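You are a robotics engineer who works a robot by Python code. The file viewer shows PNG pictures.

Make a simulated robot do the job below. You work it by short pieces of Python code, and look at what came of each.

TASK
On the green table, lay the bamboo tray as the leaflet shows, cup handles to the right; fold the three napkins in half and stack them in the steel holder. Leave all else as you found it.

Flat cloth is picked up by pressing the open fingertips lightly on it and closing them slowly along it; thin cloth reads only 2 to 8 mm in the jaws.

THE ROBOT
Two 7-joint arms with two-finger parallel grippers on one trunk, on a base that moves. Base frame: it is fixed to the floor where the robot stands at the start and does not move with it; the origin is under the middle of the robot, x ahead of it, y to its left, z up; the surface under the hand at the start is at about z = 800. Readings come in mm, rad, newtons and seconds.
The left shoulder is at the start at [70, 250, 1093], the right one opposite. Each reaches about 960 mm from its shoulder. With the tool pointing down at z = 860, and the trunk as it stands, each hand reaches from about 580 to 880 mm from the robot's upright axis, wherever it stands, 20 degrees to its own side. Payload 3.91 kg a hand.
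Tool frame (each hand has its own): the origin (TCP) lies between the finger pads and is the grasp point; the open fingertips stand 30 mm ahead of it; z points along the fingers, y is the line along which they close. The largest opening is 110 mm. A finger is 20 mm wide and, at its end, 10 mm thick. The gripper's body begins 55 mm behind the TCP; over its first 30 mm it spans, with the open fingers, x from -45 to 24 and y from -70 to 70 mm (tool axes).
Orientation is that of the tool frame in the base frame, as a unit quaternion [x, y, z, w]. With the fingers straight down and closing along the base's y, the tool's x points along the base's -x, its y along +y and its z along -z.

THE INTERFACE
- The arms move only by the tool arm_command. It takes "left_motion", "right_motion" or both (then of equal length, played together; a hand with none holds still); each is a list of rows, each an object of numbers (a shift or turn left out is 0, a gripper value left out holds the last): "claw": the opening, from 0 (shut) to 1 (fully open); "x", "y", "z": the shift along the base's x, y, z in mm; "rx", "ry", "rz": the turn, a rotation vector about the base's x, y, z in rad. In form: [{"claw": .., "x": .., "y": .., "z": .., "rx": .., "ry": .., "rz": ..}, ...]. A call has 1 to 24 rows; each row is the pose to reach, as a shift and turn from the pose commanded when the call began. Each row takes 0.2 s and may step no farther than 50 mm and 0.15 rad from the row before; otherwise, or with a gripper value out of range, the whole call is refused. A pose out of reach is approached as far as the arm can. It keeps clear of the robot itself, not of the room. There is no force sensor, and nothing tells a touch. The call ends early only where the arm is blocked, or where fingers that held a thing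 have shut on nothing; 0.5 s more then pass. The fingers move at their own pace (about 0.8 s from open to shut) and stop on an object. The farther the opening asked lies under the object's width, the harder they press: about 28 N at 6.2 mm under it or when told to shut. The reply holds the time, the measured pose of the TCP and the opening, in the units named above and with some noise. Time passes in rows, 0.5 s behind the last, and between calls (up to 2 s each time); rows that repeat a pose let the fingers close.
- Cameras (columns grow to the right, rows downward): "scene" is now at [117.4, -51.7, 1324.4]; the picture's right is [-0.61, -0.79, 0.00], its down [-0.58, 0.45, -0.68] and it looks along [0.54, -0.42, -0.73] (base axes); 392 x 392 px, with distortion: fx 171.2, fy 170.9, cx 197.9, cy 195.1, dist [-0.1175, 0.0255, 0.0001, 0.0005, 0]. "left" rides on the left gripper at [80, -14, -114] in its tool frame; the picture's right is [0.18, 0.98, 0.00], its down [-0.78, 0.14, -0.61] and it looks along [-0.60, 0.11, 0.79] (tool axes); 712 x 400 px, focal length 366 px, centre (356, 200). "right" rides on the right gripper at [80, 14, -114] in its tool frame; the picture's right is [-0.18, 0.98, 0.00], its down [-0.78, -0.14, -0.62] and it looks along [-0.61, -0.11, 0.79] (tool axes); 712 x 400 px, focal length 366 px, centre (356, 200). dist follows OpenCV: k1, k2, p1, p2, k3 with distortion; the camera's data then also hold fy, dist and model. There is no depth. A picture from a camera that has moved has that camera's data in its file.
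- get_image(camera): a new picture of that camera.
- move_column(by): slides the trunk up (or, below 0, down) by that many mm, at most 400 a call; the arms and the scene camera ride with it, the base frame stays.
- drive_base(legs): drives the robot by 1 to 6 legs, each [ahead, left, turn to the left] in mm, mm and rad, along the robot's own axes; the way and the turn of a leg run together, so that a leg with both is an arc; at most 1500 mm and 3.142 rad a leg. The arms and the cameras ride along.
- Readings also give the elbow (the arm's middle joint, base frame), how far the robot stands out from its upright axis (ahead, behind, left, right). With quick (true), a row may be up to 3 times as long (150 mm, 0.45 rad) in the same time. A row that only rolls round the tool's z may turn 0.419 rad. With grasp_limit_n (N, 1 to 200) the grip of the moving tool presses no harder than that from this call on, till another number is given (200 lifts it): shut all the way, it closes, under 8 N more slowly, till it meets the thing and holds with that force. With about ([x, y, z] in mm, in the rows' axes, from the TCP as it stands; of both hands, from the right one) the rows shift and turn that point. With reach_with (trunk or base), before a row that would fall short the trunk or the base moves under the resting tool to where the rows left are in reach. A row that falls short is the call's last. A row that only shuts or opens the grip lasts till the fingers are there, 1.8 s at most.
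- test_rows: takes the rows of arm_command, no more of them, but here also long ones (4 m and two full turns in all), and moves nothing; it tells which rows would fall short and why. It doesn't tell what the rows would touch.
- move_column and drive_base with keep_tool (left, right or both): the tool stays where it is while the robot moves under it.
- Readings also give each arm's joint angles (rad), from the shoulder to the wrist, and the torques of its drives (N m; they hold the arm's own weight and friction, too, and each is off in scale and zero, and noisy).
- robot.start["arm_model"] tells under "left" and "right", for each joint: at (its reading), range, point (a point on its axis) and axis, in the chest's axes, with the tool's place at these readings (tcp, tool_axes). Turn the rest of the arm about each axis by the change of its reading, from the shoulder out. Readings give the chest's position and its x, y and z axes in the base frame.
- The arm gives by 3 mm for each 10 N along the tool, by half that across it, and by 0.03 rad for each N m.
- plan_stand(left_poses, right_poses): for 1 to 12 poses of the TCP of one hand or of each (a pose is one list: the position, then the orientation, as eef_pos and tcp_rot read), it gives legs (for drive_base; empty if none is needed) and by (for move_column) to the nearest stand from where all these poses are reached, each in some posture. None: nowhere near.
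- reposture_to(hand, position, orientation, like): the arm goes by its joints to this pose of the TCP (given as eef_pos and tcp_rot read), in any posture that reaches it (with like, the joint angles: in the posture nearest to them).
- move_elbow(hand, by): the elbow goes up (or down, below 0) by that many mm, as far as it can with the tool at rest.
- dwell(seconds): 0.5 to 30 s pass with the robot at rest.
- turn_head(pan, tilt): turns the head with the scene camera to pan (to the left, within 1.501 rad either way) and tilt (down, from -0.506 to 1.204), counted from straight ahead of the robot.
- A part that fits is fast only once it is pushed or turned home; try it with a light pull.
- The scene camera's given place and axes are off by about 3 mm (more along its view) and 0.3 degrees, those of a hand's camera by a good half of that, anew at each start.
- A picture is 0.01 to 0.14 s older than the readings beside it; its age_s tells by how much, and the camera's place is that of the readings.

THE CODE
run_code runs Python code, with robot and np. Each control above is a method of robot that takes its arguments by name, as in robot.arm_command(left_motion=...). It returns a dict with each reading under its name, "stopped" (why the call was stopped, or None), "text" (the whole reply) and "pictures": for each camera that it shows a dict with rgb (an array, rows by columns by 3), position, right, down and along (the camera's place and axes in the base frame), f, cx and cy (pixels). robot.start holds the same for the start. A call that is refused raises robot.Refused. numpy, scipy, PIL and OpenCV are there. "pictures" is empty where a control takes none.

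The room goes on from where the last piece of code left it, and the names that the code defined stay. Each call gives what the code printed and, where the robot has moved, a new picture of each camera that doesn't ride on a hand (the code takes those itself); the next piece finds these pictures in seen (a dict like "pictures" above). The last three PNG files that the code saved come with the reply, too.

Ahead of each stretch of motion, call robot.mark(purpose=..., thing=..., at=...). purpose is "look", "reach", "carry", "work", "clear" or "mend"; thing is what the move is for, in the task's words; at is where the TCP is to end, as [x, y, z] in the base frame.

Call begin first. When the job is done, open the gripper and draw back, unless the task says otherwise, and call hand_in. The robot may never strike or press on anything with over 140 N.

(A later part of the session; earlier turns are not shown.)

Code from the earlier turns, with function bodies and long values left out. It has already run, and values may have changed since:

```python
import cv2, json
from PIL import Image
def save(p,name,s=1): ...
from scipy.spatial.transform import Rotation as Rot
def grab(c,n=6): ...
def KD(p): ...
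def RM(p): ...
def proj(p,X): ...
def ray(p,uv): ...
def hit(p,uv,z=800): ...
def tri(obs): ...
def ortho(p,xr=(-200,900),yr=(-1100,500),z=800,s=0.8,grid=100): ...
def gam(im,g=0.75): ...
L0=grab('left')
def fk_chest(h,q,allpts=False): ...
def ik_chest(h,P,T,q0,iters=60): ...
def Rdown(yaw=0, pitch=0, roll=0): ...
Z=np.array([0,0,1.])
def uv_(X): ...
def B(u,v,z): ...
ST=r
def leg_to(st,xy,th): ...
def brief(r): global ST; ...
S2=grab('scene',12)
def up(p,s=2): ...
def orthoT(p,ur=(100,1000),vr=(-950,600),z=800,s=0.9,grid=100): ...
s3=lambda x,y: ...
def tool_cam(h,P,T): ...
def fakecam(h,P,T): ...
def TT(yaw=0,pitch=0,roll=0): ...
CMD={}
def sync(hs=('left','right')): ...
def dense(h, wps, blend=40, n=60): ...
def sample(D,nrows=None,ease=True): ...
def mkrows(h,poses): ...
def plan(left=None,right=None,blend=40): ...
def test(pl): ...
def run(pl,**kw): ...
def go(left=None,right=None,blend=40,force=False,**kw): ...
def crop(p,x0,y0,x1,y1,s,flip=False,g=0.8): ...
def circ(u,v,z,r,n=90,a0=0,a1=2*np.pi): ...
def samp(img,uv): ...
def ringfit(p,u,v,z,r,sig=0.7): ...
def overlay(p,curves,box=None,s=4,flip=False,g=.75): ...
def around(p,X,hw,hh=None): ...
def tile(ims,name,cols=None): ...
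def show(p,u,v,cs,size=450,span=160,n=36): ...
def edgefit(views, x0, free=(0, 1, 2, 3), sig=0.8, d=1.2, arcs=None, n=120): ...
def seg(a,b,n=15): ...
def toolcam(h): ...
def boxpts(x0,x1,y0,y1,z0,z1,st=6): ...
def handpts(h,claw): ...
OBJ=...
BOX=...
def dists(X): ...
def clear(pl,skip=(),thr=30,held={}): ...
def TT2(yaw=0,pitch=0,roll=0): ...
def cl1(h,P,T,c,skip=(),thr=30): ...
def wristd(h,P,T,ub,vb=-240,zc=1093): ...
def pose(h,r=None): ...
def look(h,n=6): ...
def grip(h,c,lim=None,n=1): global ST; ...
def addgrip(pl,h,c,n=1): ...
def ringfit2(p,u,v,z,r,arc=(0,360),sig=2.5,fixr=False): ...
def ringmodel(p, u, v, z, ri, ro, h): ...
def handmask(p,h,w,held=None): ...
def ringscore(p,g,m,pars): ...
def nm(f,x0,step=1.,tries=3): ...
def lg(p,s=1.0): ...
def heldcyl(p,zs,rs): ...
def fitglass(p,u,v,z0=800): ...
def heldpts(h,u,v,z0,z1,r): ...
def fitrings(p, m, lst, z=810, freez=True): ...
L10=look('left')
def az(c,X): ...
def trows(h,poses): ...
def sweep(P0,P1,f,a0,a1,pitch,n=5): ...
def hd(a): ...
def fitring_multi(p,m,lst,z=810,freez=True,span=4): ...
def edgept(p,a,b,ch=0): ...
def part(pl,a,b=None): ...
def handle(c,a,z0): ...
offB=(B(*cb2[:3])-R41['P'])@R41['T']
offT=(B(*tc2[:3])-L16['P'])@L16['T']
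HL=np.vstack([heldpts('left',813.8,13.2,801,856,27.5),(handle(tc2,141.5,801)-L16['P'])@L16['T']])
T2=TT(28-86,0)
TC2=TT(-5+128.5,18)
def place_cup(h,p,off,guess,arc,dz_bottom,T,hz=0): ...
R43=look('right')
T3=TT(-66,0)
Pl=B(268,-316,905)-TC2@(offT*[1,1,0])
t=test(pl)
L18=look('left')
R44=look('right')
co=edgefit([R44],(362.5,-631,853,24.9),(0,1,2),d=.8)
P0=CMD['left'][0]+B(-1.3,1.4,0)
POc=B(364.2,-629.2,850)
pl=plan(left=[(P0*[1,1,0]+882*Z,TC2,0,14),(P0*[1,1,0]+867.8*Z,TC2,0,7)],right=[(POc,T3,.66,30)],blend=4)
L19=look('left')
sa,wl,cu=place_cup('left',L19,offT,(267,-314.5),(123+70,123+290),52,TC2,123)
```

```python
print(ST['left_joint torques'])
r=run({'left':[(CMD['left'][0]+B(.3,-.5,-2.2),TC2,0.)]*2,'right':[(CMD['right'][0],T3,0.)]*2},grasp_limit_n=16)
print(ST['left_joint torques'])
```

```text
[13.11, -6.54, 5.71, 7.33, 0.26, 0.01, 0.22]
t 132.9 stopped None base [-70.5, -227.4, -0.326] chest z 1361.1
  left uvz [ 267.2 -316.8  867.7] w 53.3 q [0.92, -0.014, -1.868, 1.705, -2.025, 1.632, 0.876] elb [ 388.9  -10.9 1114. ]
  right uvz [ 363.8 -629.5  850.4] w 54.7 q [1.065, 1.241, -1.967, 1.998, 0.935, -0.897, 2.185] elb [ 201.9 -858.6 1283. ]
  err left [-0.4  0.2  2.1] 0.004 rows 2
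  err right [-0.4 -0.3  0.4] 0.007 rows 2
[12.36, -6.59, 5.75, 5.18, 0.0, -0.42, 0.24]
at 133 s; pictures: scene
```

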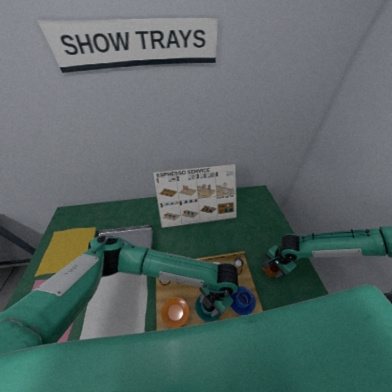

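```python
R45=look('right');co2=edgefit([R45],(364,-629.5,853.1,24.9),(0,1),d=.8);offO=(B(*co2[:3])-R45['P'])@R45['T'];print(co2,offO);zpO=R45['P'][2]
robot.mark(purpose='clear',thing='teal cup',at=B(272,-325,945).tolist())
run({'left':[(CMD['left'][0]+B(-.3,0,1.8),TC2,.66)]})
sync()
OBJ['cT']=[266,-318,814,872,27.5];OBJ.pop('cO')
HR=np.vstack([heldpts('right',364,-629.5,798,853,27.5),(handle(co2,72.5,798)-R45['P'])@R45['T']])
T4=TT(-66+197.5,0);TN=TT(90,0)
pl=plan(left=[(B(274,-326,950),TC2,.66,30),(B(300,-100,975),TT(110,8),.55),(B(328,172,950),TN,.42,30)],
 right=[(B(360,-625,965),T3,0,35),(B(300,-520,975),TT(-5,0),0),(B(275,-330,975),TT(70,0),0),(B(265,-200,955),TT(118,0),0),(B(264.8,-185,905),T4,0,30)],blend=40)
# let the left hand finish early
n=len(pl['right']);pL=sample(dense('left',[(B(274,-326,950),TC2,.66,30),(B(300,-100,975),TT(110,8),.55),(B(328,172,950),TN,.42,40)],40));pl['left']=pL+[pL[-1]]*(n-len(pL))
clear(pl,held=dict(right=HR),thr=25);t=test(pl);print(t);assert 'every row' in t
```

```text
[ 364.2 -629.6  853.1   24.9] [-0.26  0.29 -2.7 ]
t 133.6 stopped None base [-70.5, -227.5, -0.326] chest z 1361.1
  left uvz [ 267.3 -317.4  867.3] w 72.4 q [0.92, -0.016, -1.868, 1.703, -2.025, 1.632, 0.874] elb [ 389.4  -11.8 1114. ]
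  right uvz [ 363.8 -629.   850.4] w 54.7 q [1.063, 1.239, -1.965, 2.0, 0.937, -0.897, 2.187] elb [ 201.9 -858.6 1283. ]
  err left [-0.  -0.4 -0.1] 0.003 rows 1
left 30 rows; {'fing-sT': (14, 0), 'fing-cT': (7, 1)}
right 30 rows; {'held-sO': (24, 29), 'held-table': (6, 0)}
hands apart 75
right hand would fall short: row 23, 24 (row 23: joint 6, 7 at its end (1 is at the shoulder); short by 18.0 mm and 2.443 rad; the last pose is in reach with the trunk moved by -150.0 mm; with reach_with the robot looks for a place from which the rows are in reach)
Traceback (most recent call last):
  File "code74", line 13, in <module>
    clear(pl,held=dict(right=HR),thr=25);t=test(pl);print(t);assert 'every row' in t
                                                                    ^^^^^^^^^^^^^^^^
AssertionError
at 134 s; pictures: scene
```

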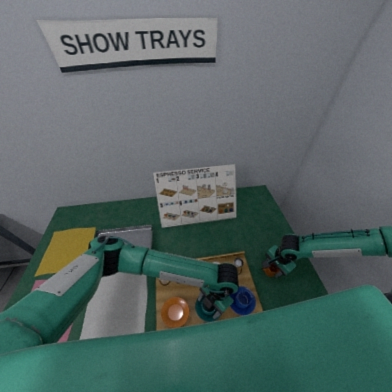

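```python
def mkrows(h,poses):
    P0,T0,c0=CMD[h];rows=[];prev=np.zeros(3)
    for P,T,c in poses:
        d=P-P0;rv=Rot.from_matrix(T@T0.T).as_rotvec();a=np.linalg.norm(rv)
        if a>1e-6:
            alt=rv*(1-2*np.pi/a)
            if np.linalg.norm(alt-prev)<np.linalg.norm(rv-prev): rv=alt
        prev=rv
        rows.append(dict(x=float(d[0]),y=float(d[1]),z=float(d[2]),rx=float(rv[0]),ry=float(rv[1]),rz=float(rv[2]),claw=float(np.clip(c,0,1))))
    return rows
t=test(pl);print(t);assert 'every row' in t
robot.mark(purpose='carry',thing='orange cup',at=B(264.8,-185,905).tolist())
run(pl)
R46=look('right')
sa,wl,cu=place_cup('right',R46,offO,(264.8,-185),(131+70,131+290),52,T4,131)
```

```text
every row is in reach
t 141.5 stopped None base [-70.5, -227.5, -0.326] chest z 1360.3
  left uvz [328.2 173.2 950. ] w 47.3 q [1.265, 1.487, -1.998, 2.251, -2.107, 1.042, -0.654] elb [ 119.8  410.2 1336.9]
  right uvz [ 264.9 -184.4  904.3] w 54.7 q [1.306, -0.01, -2.182, 2.03, 1.023, -1.175, -0.056] elb [ 458.1 -464.8 1244.9]
  err left [0.2 1.2 0. ] 0.002 rows 30
  err right [ 0.1  0.6 -0.7] 0.009 rows 30
saucer [ 263.8 -186.8  825.4   55.6] well [ 265.7 -188.3  814.4   29.1] cup [ 264.5 -184.4  907. ] [ 264.2 -186.8  907.    24.9]
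at 142 s; pictures: scene, a.png
```

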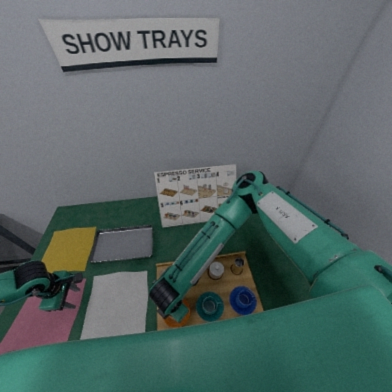

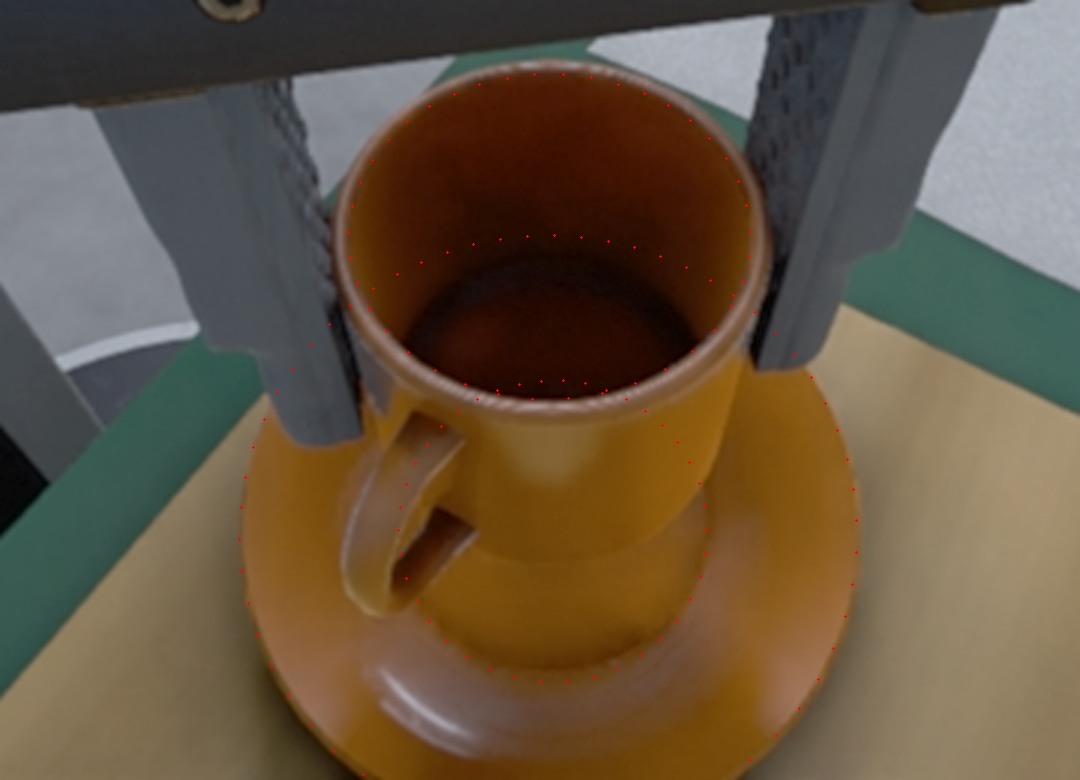

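```python
sync(['right']);P0=CMD['right'][0]+B(-.5,-1.3,0)
go(right=[(P0*[1,1,0]+880*Z,T4,0,14),(P0*[1,1,0]+865.3*Z,T4,0,7)],blend=4)
R47=look('right')
sa,wl,cu=place_cup('right',R47,offO,(264,-186.5),(131+70,131+290),52,T4,131)
print('legs',uv_(hit(S2,[s3(235,997),s3(820,908),s3(178,975),s3(850,880)],0)))
print('base rim',uv_(hit(S2,[s3(478,990),s3(590,938),s3(672,958)],200)))
```

```text
t 142.8 stopped None base [-70.5, -227.5, -0.326] chest z 1360.5
  left uvz [328.  172.9 950.2] w 47.3 q [1.264, 1.487, -1.998, 2.251, -2.107, 1.042, -0.654] elb [ 119.8  410.2 1336.9]
  right uvz [ 264.6 -186.   869. ] w 54.7 q [1.248, -0.021, -2.227, 1.958, 0.97, -1.148, -0.07] elb [ 450.8 -461.7 1221.9]
  err right [ 0.2 -0.3  3.7] 0.002 rows 5
saucer [ 264.2 -187.3  826.5   55.6] well [ 261.5 -184.5  815.5   29.1] cup [ 264.2 -186.   871.7] [ 263.7 -188.2  871.7   24.9]
legs [[ 210.8  516.6    0. ]
 [ 211.4 -803.4    0. ]
 [ 264.4  661.     0. ]
 [ 255.4 -901.4    0. ]]
base rim [[ 155.3  -51.1  200. ]
 [ 213.8 -264.5  200. ]
 [ 156.4 -410.3  200. ]]
at 143 s; pictures: scene, a.png
```

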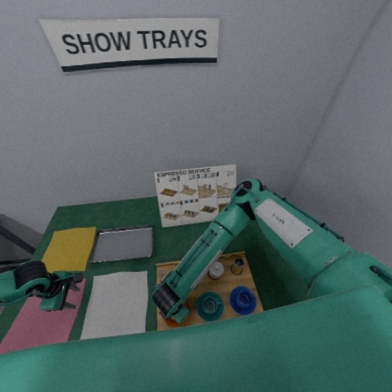

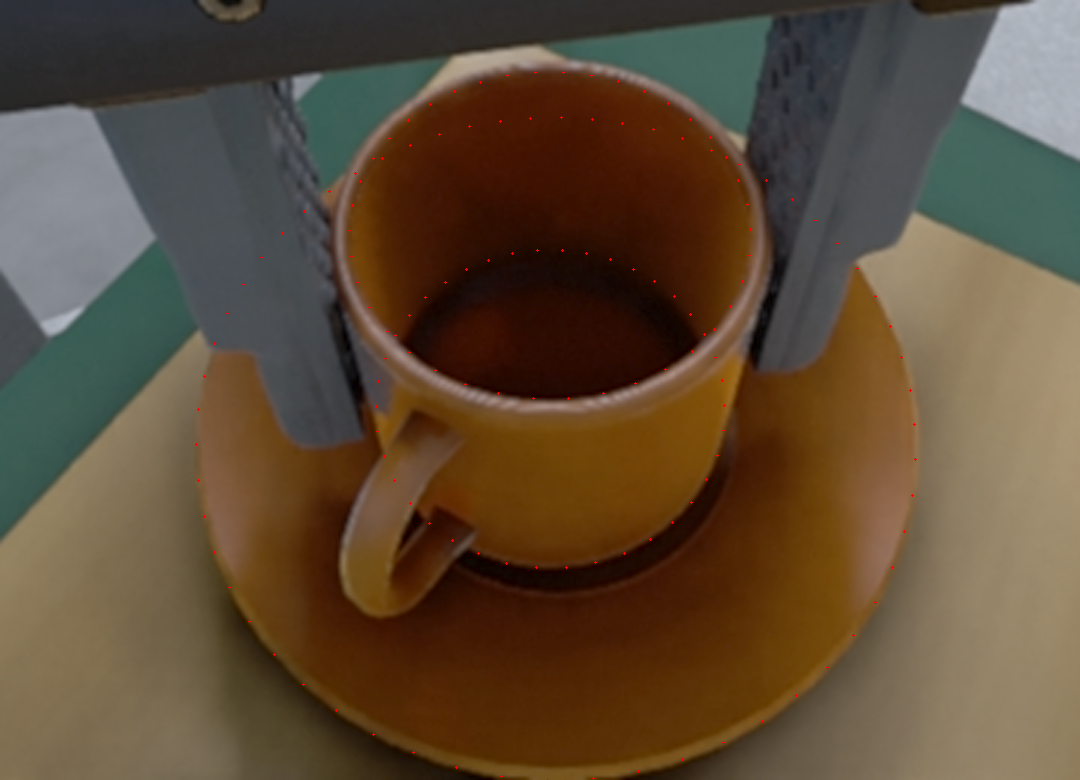

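```python
robot.mark(purpose='clear',thing='orange cup',at=B(266,-186,945).tolist())
run({'right':[(CMD['right'][0]+B(0,0,3.3),T4,.66)]})
sync(['right']);OBJ['cO']=[264,-186,814,872,27.5]
pl=plan(right=[(B(266,-188,950),T4,.66,30),(B(328,-32,950),TN,.42)],blend=25)
clear(pl,thr=25);t=test(pl);print(t);assert 'every row' in t
robot.mark(purpose='reach',thing='white napkin',at=B(328,-32,950).tolist())
run(pl)
robot.mark(purpose='look',thing='napkins and the floor to the left',at=B(328,-32,950).tolist())
r=robot.turn_head(pan=0.75,tilt=0.85);brief(r)
S6=grab('scene',8);Image.fromarray(gam(cv2.resize(S6['rgb'],None,fx=3,fy=3,interpolation=cv2.INTER_CUBIC))).save('s.png')
```

```text
t 143.6 stopped None base [-70.5, -227.5, -0.326] chest z 1360.2
  left uvz [328.  173.  950.2] w 47.3 q [1.265, 1.487, -1.998, 2.253, -2.107, 1.042, -0.654] elb [ 119.8  410.2 1336.9]
  right uvz [ 264.2 -185.9  869.2] w 72.7 q [1.248, -0.021, -2.227, 1.96, 0.972, -1.148, -0.07] elb [ 450.8 -461.7 1221.9]
  err right [-0.2 -0.2  0.6] 0.002 rows 1
right 9 rows; {'fing-sO': (17, 0), 'fing-cO': (9, 0)}
hands apart 54
every row is in reach
t 146.0 stopped None base [-70.5, -227.5, -0.326] chest z 1361.3
  left uvz [328.  172.8 950.2] w 47.3 q [1.264, 1.485, -2.0, 2.251, -2.11, 1.042, -0.651] elb [ 120.8  410.3 1338.1]
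  right uvz [328.5 -31.9 950. ] w 45.7 q [1.258, -0.237, -1.916, 1.613, 1.244, -1.328, 0.372] elb [ 439.  -373.8 1237.1]
  err right [0.5 0.1 0. ] 0.005 rows 9
t 147.6 stopped None base [-70.5, -227.5, -0.326] chest z 1361.3
  left uvz [328.1 173.1 950.1] w 47.3 q [1.264, 1.485, -2.0, 2.251, -2.11, 1.042, -0.651] elb [ 120.8  410.3 1338.1]
  right uvz [328.7 -31.9 949.8] w 45.7 q [1.258, -0.237, -1.916, 1.614, 1.244, -1.328, 0.372] elb [ 439.  -373.8 1237.1]
at 148 s; pictures: scene, s.png
```

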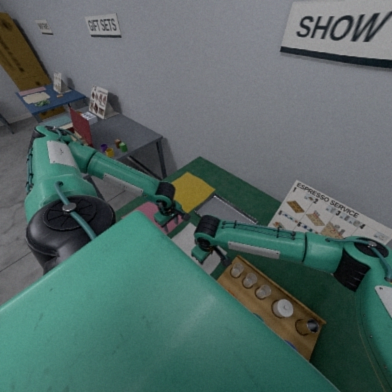

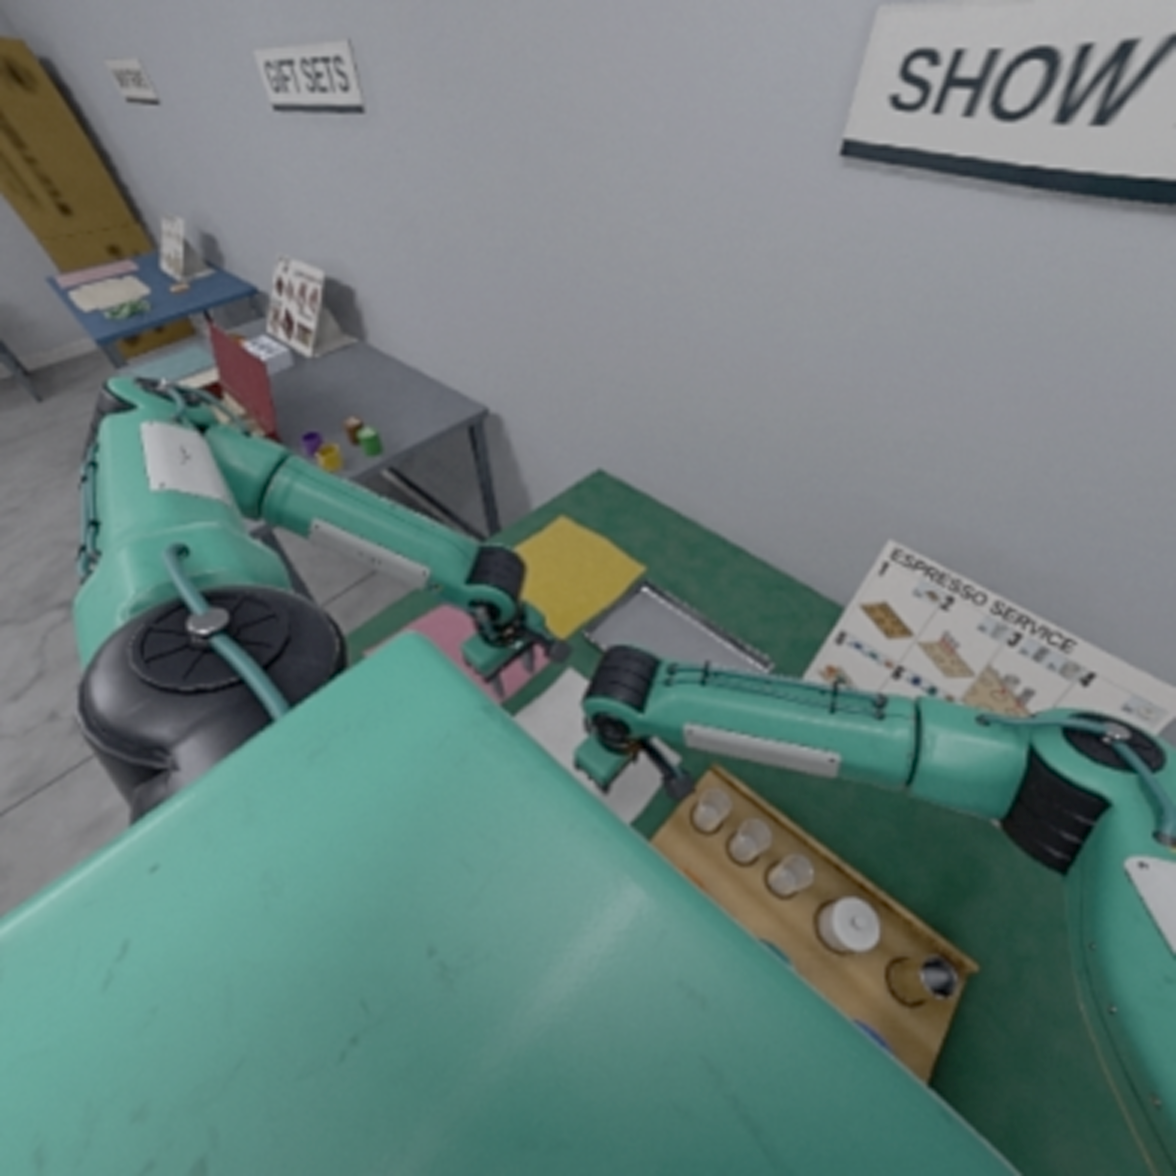

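```python
print(uv_(hit(S6,[s3(487,410),s3(345,478),s3(600,470)],800)))
robot.mark(purpose='reach',thing='white napkin',at=B(328,-32,950).tolist())
r=robot.drive_base(legs=[[0,420,0]],keep_tool='both');brief(r)
r=robot.turn_head(pan=0.0,tilt=0.95);brief(r);sync()
S7=grab('scene',12);L20=look('left');R48=look('right')
Image.fromarray(orthoT(S7,(150,800),(-250,620),800,1.4)).save('o.png')
tile([up(L20),up(R48)],'a.png',1)
```

```text
[[ 913.4 1009.6  800. ]
 [ 449.3 1025.7  800. ]
 [ 919.6  553.6  800. ]]
t 156.9 stopped None base [64.6, 173.3, -0.33] chest z 1359.8
  left uvz [329.3 171.6 950.1] w 47.3 q [1.119, 0.281, -1.82, 2.084, -2.136, 1.484, 0.312] elb [ 425.5  527.4 1185. ]
  right uvz [328.4 -32.9 949.7] w 45.7 q [1.487, 0.84, -2.297, 2.353, 0.913, -1.093, 0.129] elb [ 348.9 -353.9 1323. ]
t 158.4 stopped None base [64.6, 173.3, -0.33] chest z 1359.8
  left uvz [329.2 171.7 950.1] w 47.3 q [1.119, 0.281, -1.82, 2.086, -2.136, 1.484, 0.311] elb [ 425.5  527.4 1185. ]
  right uvz [328.5 -33.  949.7] w 45.7 q [1.487, 0.841, -2.297, 2.353, 0.913, -1.093, 0.129] elb [ 348.9 -353.9 1323. ]
at 158 s; pictures: scene, o.png, a.png
```

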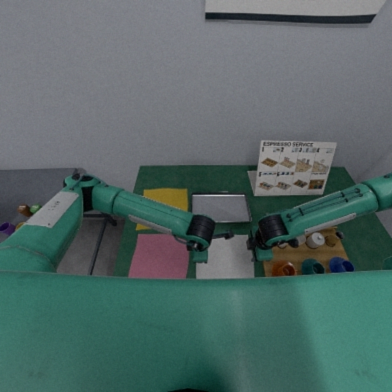

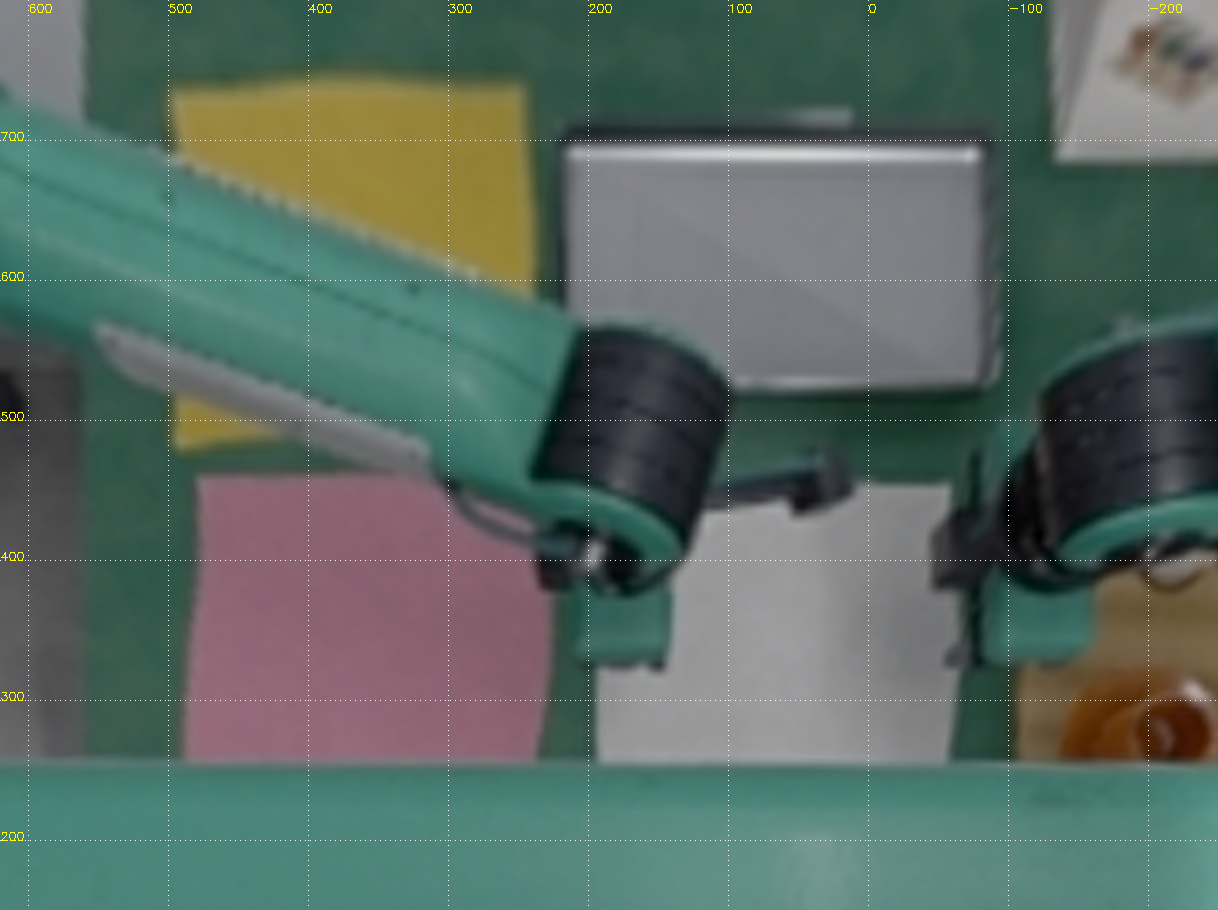

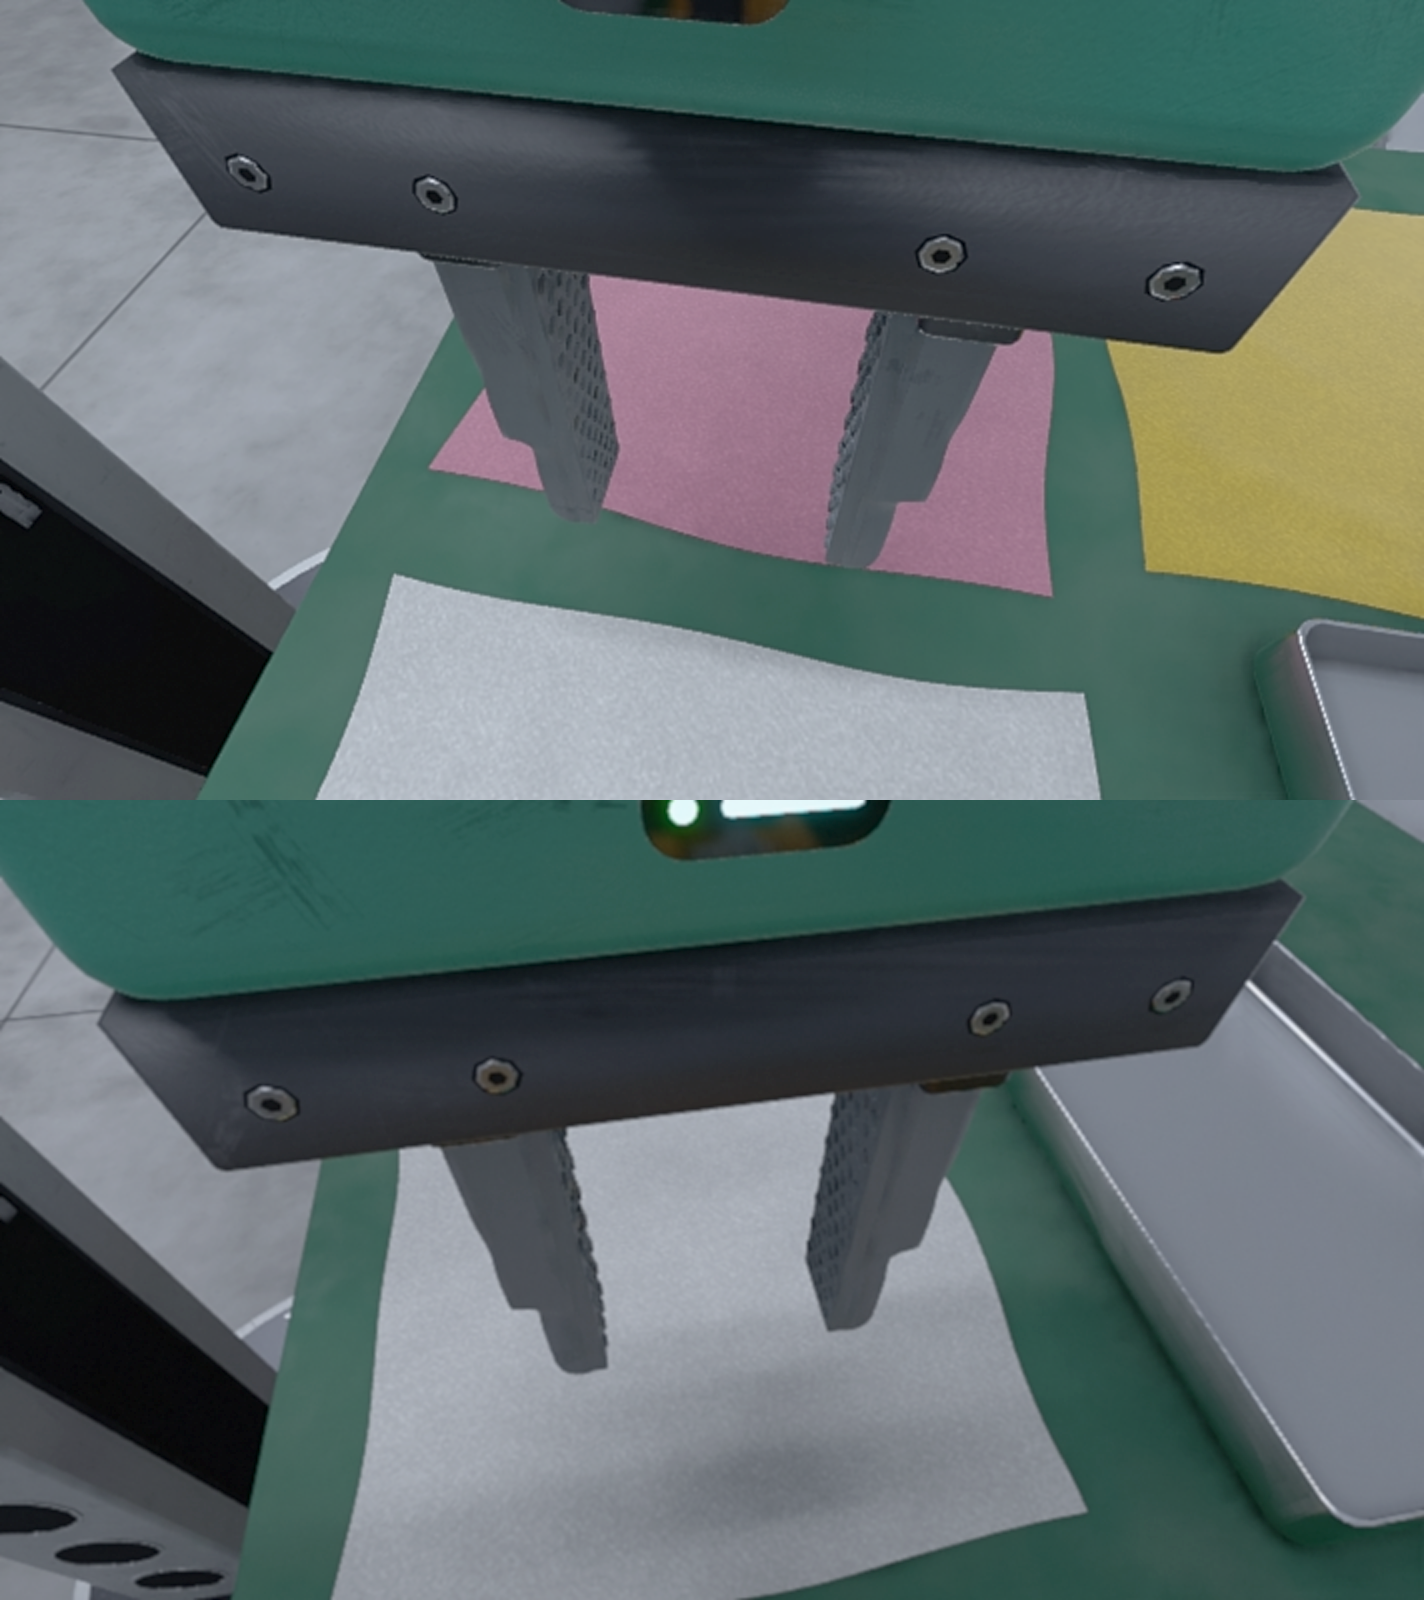

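```python
fl=lambda x,y:np.array([711.5-x/2-.25,399.5-y/2-.25])
print('white L',uv_(hit(L20,[fl(394,575),fl(1085,694),fl(720,633)],801.5)))
print('pink L',uv_(hit(L20,[fl(429,468),fl(1052,596),fl(720,543)],801.5)),'yellow',uv_(hit(L20,[fl(1146,570)],801.5)))
print('white R',uv_(hit(R48,[fl(1087,711),fl(335,790),fl(380,490),fl(1003,490),fl(760,797)],800.5)))
tile([orthoT(L20,(150,760),(100,400),801,1.6,50),orthoT(R48,(150,760),(-120,230),800,1.6,50)],'a.png')
tile([orthoT(L0,(480,760),(-130,280),z,1.7,50) for z in (802,826)]+[orthoT(L10,(480,760),(-130,280),z,1.7,50) for z in (802,826)]+[orthoT(S7,(480,760),(-130,280),z,1.7,50) for z in (802,826)],'b.png',2)
```

```text
white L [[203.  189.4 801.5]
 [456.3 188.6 801.5]
 [329.2 188.3 801.5]]
pink L [[196.6 237.3 801.5]
 [449.1 223.2 801.5]
 [323.4 223.7 801.5]] yellow [[485.7 240.1 801.5]]
white R [[451.5 -68.6 800.5]
 [201.9 -47.7 800.5]
 [205.7  64.9 800.5]
 [460.   18.5 800.5]
 [335.9 -74.1 800.5]]
at 158 s; pictures: a.png, b.png
```

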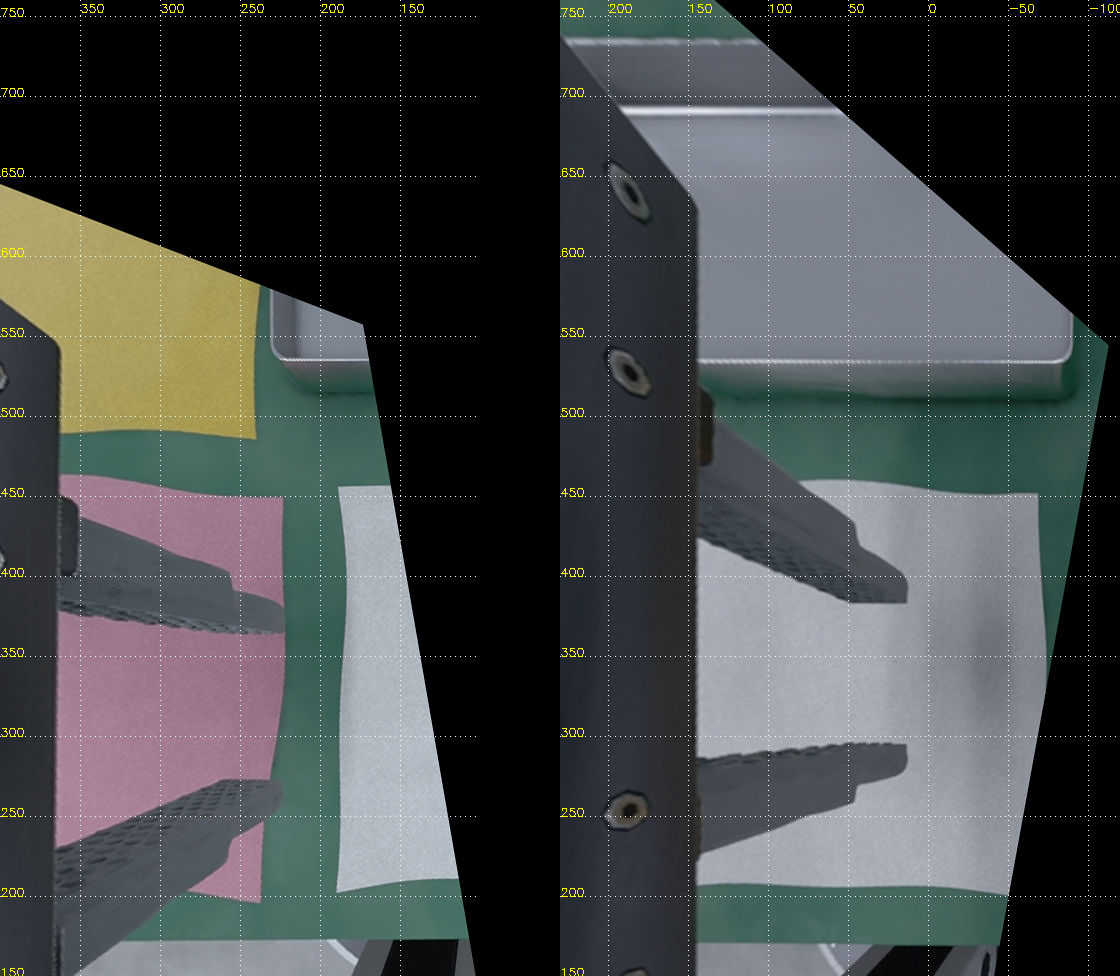

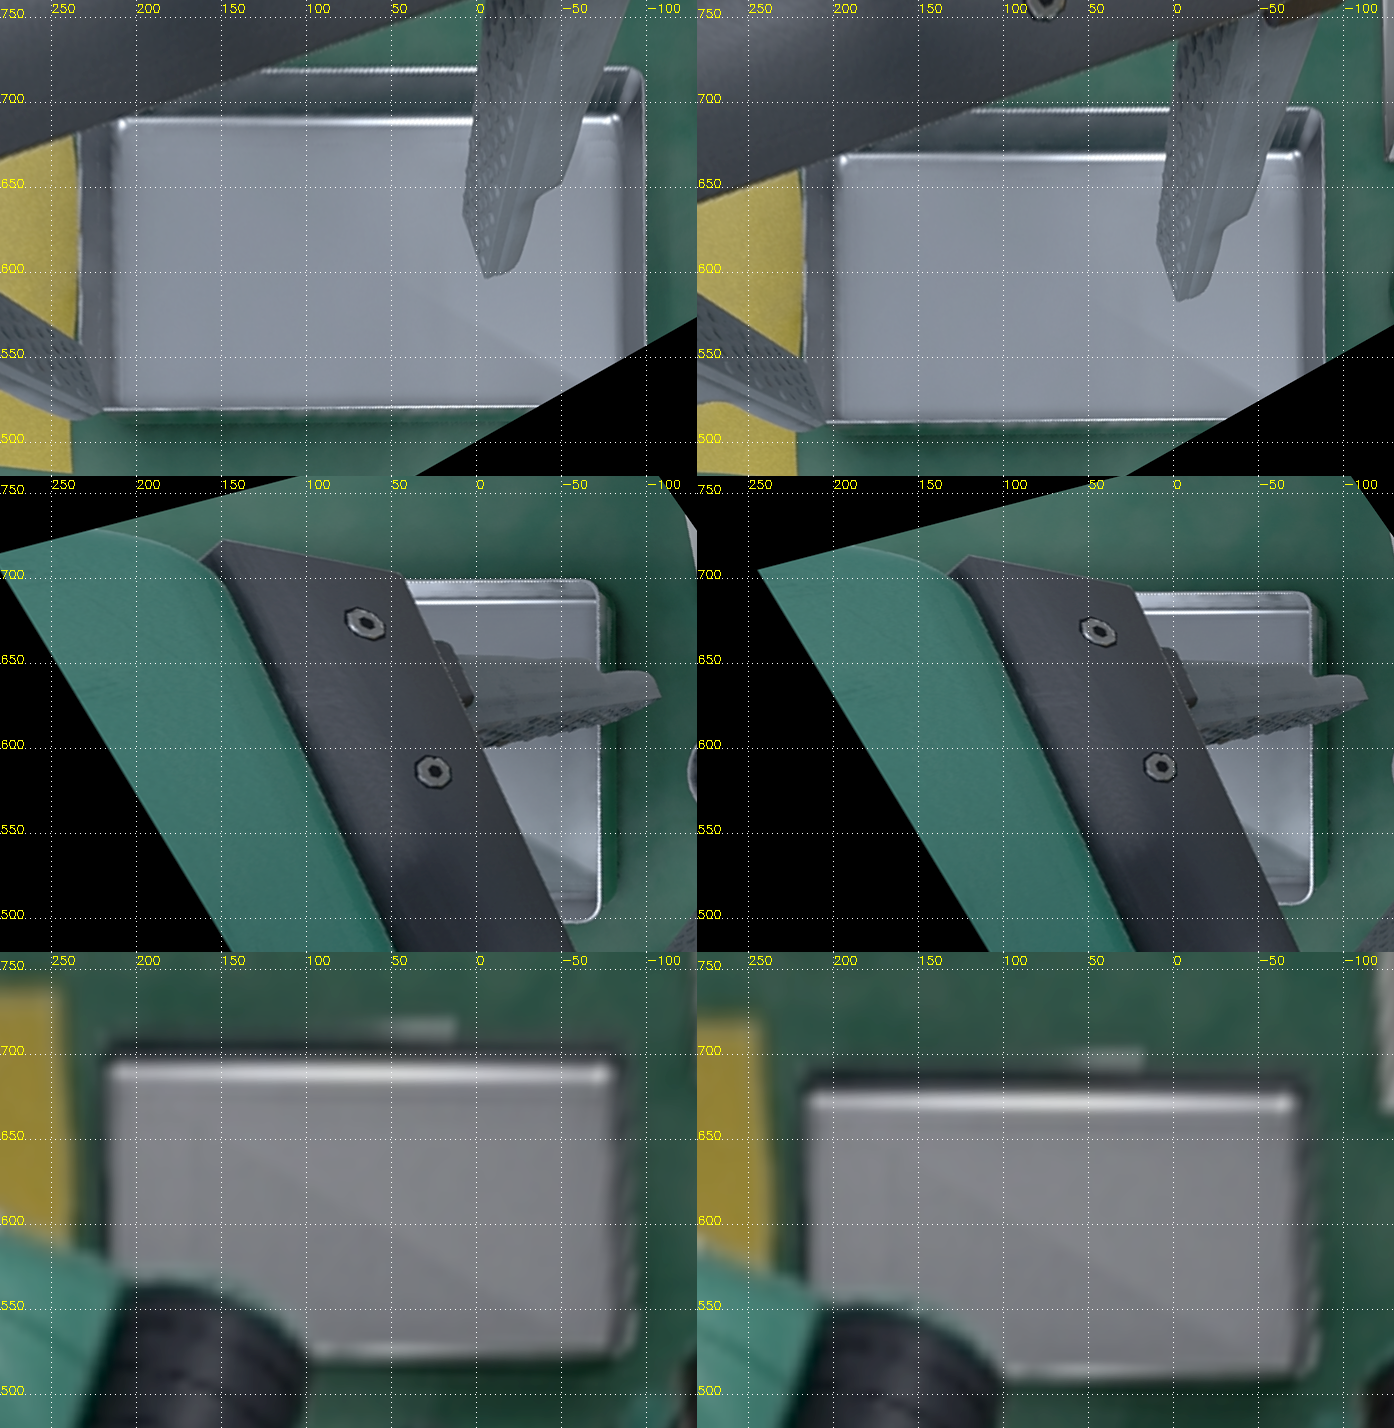

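```python
BOX['holder']=[510,692,-85,215,800,830]
sync()
PLn=B(331,163,0);PRn=B(326,-49,0)
robot.mark(purpose='reach',thing='white napkin',at=(PRn+829*Z).tolist())
pl=plan(left=[(PLn+845*Z,TN,.41,40),(PLn+830*Z,TN,.41,8)],right=[(PRn+844*Z,TN,.41,40),(PRn+829*Z,TN,.41,8)],blend=4)
clear(pl,thr=25);t=test(pl);print(t);assert 'every row' in t
run(pl,grasp_limit_n=200)
print(ST['left_joint torques'],ST['right_joint torques'])
L21=look('left');R49=look('right');tile([up(L21,1),up(R49,1)],'a.png')
```

```text
left 6 rows; {'fing-table': (0, 5)}
right 6 rows; {'fing-table': (-1, 5)}
hands apart 56
every row is in reach
t 160.8 stopped None base [64.6, 173.2, -0.33] chest z 1359.8
  left uvz [330.8 163.8 830.3] w 44.3 q [0.967, 0.241, -1.932, 1.833, -2.304, 1.307, 0.239] elb [ 395.9  511.8 1130.9]
  right uvz [325.4 -48.6 830.1] w 44.5 q [1.114, 0.85, -2.159, 2.096, 0.717, -1.025, 0.026] elb [ 316.1 -354.1 1227.8]
  err left [-0.2  0.8  0.3] 0.003 rows 6
  err right [-0.6  0.4  1.1] 0.003 rows 6
[13.41, -1.0, 4.43, 6.68, 0.22, 0.15, 0.21] [10.75, 2.58, 6.33, 6.43, -0.22, 0.43, -0.02]
at 161 s; pictures: scene, a.png
```

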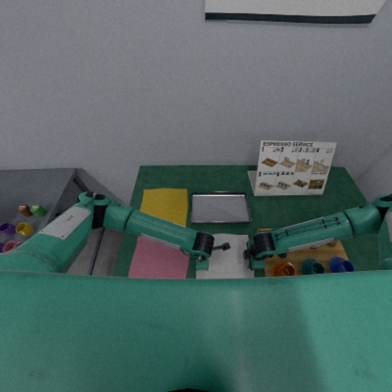

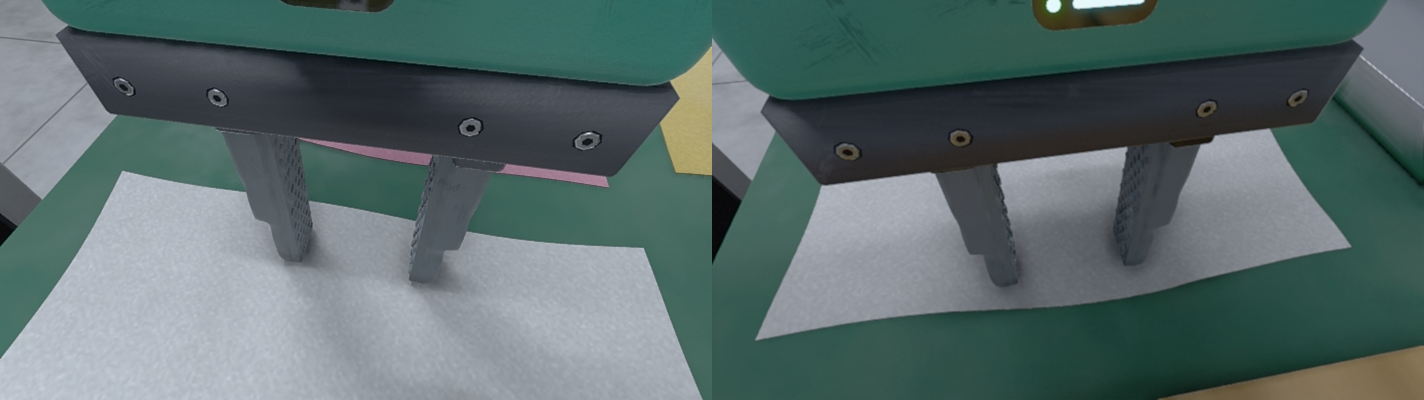

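```python
f1=lambda x,y:np.array([711-x,399-y],float)
for a,b in ((fl(394,575),f1(122,171)),(fl(1085,694),f1(643,248))): X,e=tri([(L20,a),(L21,b)]);print('L',uv_(X),e)
X,e=tri([(R48,fl(1087,711)),(R49,f1(1350-712,246))]);print('R',uv_(X),e,uv_(hit(R49,[f1(756-712,340),f1(1350-712,246)],800.5)))
robot.mark(purpose='work',thing='white napkin',at=CMD['right'][0].tolist())
r=run({'left':[(CMD['left'][0]-2.0*Z,TN,.41)],'right':[(CMD['right'][0]-.8*Z,TN,.41)]})
print(ST['left_joint torques'],ST['right_joint torques'])
```

```text
L [[203.5 189.  802.4]] [array([ 0., -0.]), array([-0. ,  0.1])]
L [[456.1 188.8 801.4]] [array([0.4, 0.4]), array([-0.7, -0.4])]
R [[452.7 -68.  798.2]] [array([0.2, 0.2]), array([-0.4, -0.3])] [[200.5 -65.5 800.5]
 [450.3 -68.8 800.5]]
t 161.3 stopped None base [64.6, 173.2, -0.33] chest z 1359.9
  left uvz [330.9 163.7 830.1] w 44.3 q [0.967, 0.243, -1.934, 1.833, -2.304, 1.306, 0.239] elb [ 395.9  511.8 1130.9]
  right uvz [325.4 -48.6 830. ] w 44.3 q [1.114, 0.85, -2.159, 2.094, 0.717, -1.025, 0.026] elb [ 316.1 -354.1 1227.8]
  err left [-0.1  0.7  2.1] 0.003 rows 1
  err right [-0.6  0.4  1.8] 0.004 rows 1
[11.66, 0.22, 3.42, 4.93, 0.2, 0.3, 0.18] [10.04, 2.78, 6.22, 6.23, -0.06, 0.57, -0.07]
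at 161 s; pictures: scene
```

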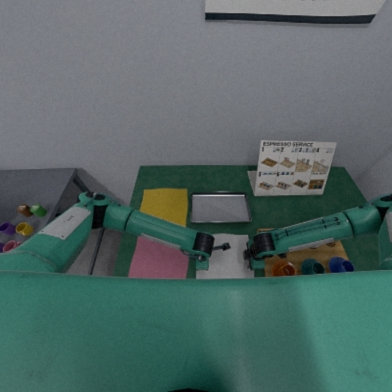

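```python
def slowclose(ws=(38,32,26,20,14,0)):
    pl={h:[(CMD[h][0],CMD[h][1],w/110) for w in ws] for h in('left','right')}
    return run(pl)
r=slowclose()
L22=look('left');R50=look('right');tile([up(L22),up(R50)],'a.png',1)
```

```text
t 168.5 stopped None base [64.6, 173.3, -0.33] chest z 1359.7
  left uvz [331.1 164.1 830.1] w 2.0 q [0.967, 0.241, -1.934, 1.833, -2.304, 1.309, 0.237] elb [ 395.9  511.8 1130.9]
  right uvz [325.5 -48.5 830.1] w 2.3 q [1.114, 0.852, -2.159, 2.094, 0.719, -1.016, 0.017] elb [ 315.6 -355.7 1227.9]
  err left [0.1 1.1 2.1] 0.005 rows 6
  err right [-0.5  0.5  1.9] 0.003 rows 6
at 169 s; pictures: scene, a.png
```

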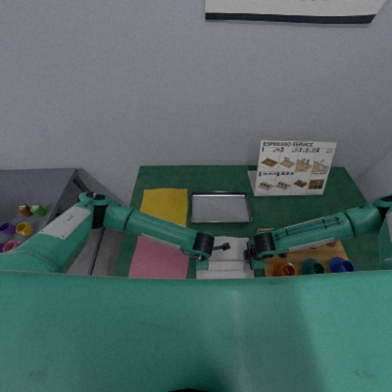

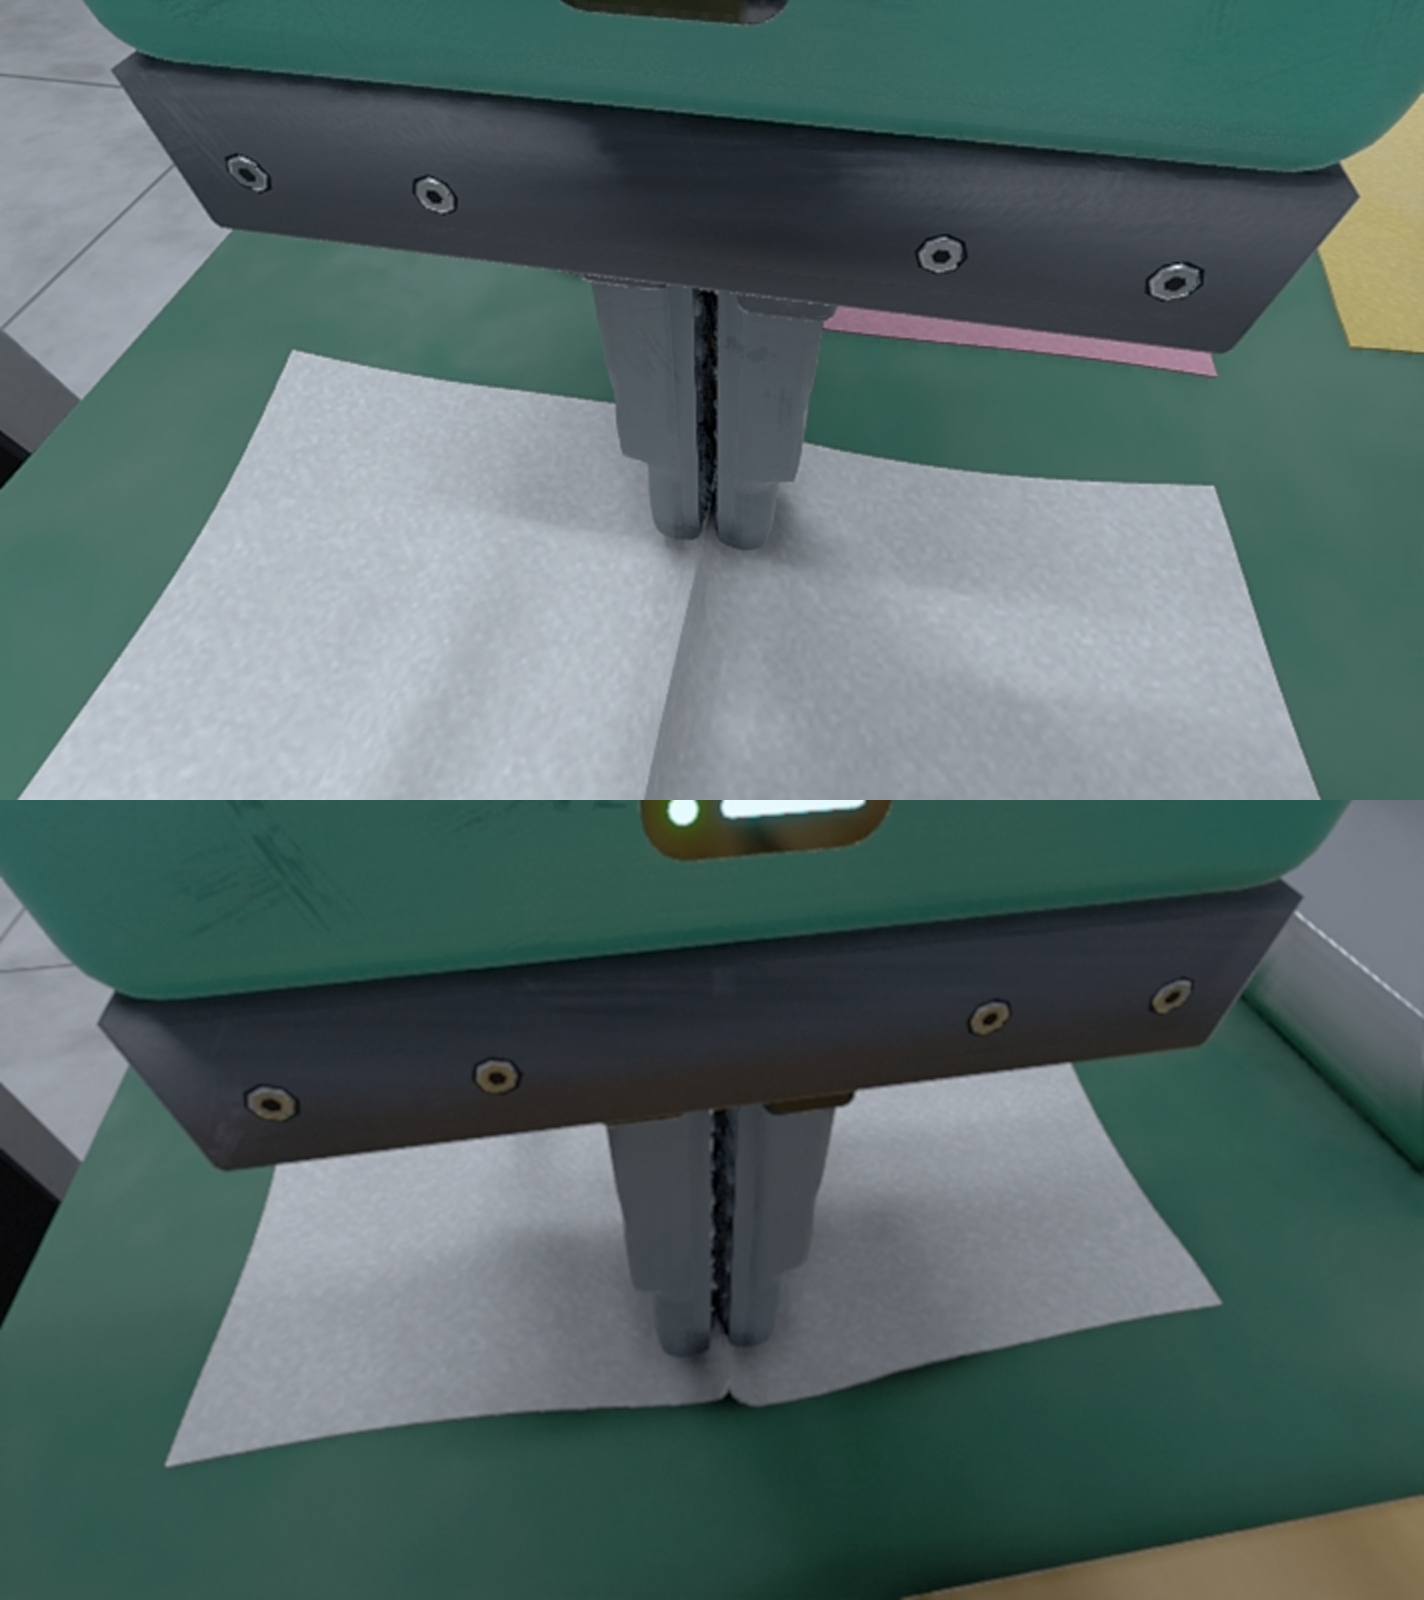

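```python
print('L corners',uv_(hit(L22,[fl(293,350),fl(1215,487)],801.5)),'R',uv_(hit(R50,[fl(165,667),fl(1222,503)],800.5)))
sync()
PL0,PR0=CMD['left'][0].copy(),CMD['right'][0].copy()
robot.mark(purpose='work',thing='white napkin',at=(PR0+175*Z).tolist())
pl=plan(left=[(PL0+175*Z+B(25,0,0),TN,0,22)],right=[(PR0+175*Z+B(25,0,0),TN,0,22)])
pl=plan(left=[(PL0+125*Z,TN,0,22),(PL0+B(50,0,170),TN,0,22)],right=[(PR0+125*Z,TN,0,22),(PR0+B(50,0,170),TN,0,22)],blend=20)
t=test(pl);print(t);assert 'every row' in t
run(pl)
L23=look('left');R51=look('right');S8=grab('scene',6);tile([up(L23),up(R51)],'a.png',1)
Image.fromarray(crop(S8,130,170,310,290,7)).save('b.png')
```

```text
L corners [[216.9 189.7 801.5]
 [441.1 189.  801.5]] R [[214.5 -65.6 800.5]
 [436.7 -68.4 800.5]]
every row is in reach
t 171.0 stopped None base [64.6, 173.3, -0.33] chest z 1360.4
  left uvz [381.2 164.  998.6] w 2.0 q [1.201, 0.293, -1.709, 2.037, -1.997, 1.515, 0.213] elb [ 438.1  530.4 1216.9]
  right uvz [375.8 -49.1 998.5] w 2.3 q [1.464, 0.976, -2.042, 2.325, 1.121, -1.22, -0.133] elb [ 309.3 -386.2 1325.9]
  err left [ 0.2 -0.1 -1.5] 0.006 rows 10
  err right [ 0.3 -0.6 -1.6] 0.004 rows 10
at 171 s; pictures: scene, a.png, b.png
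```

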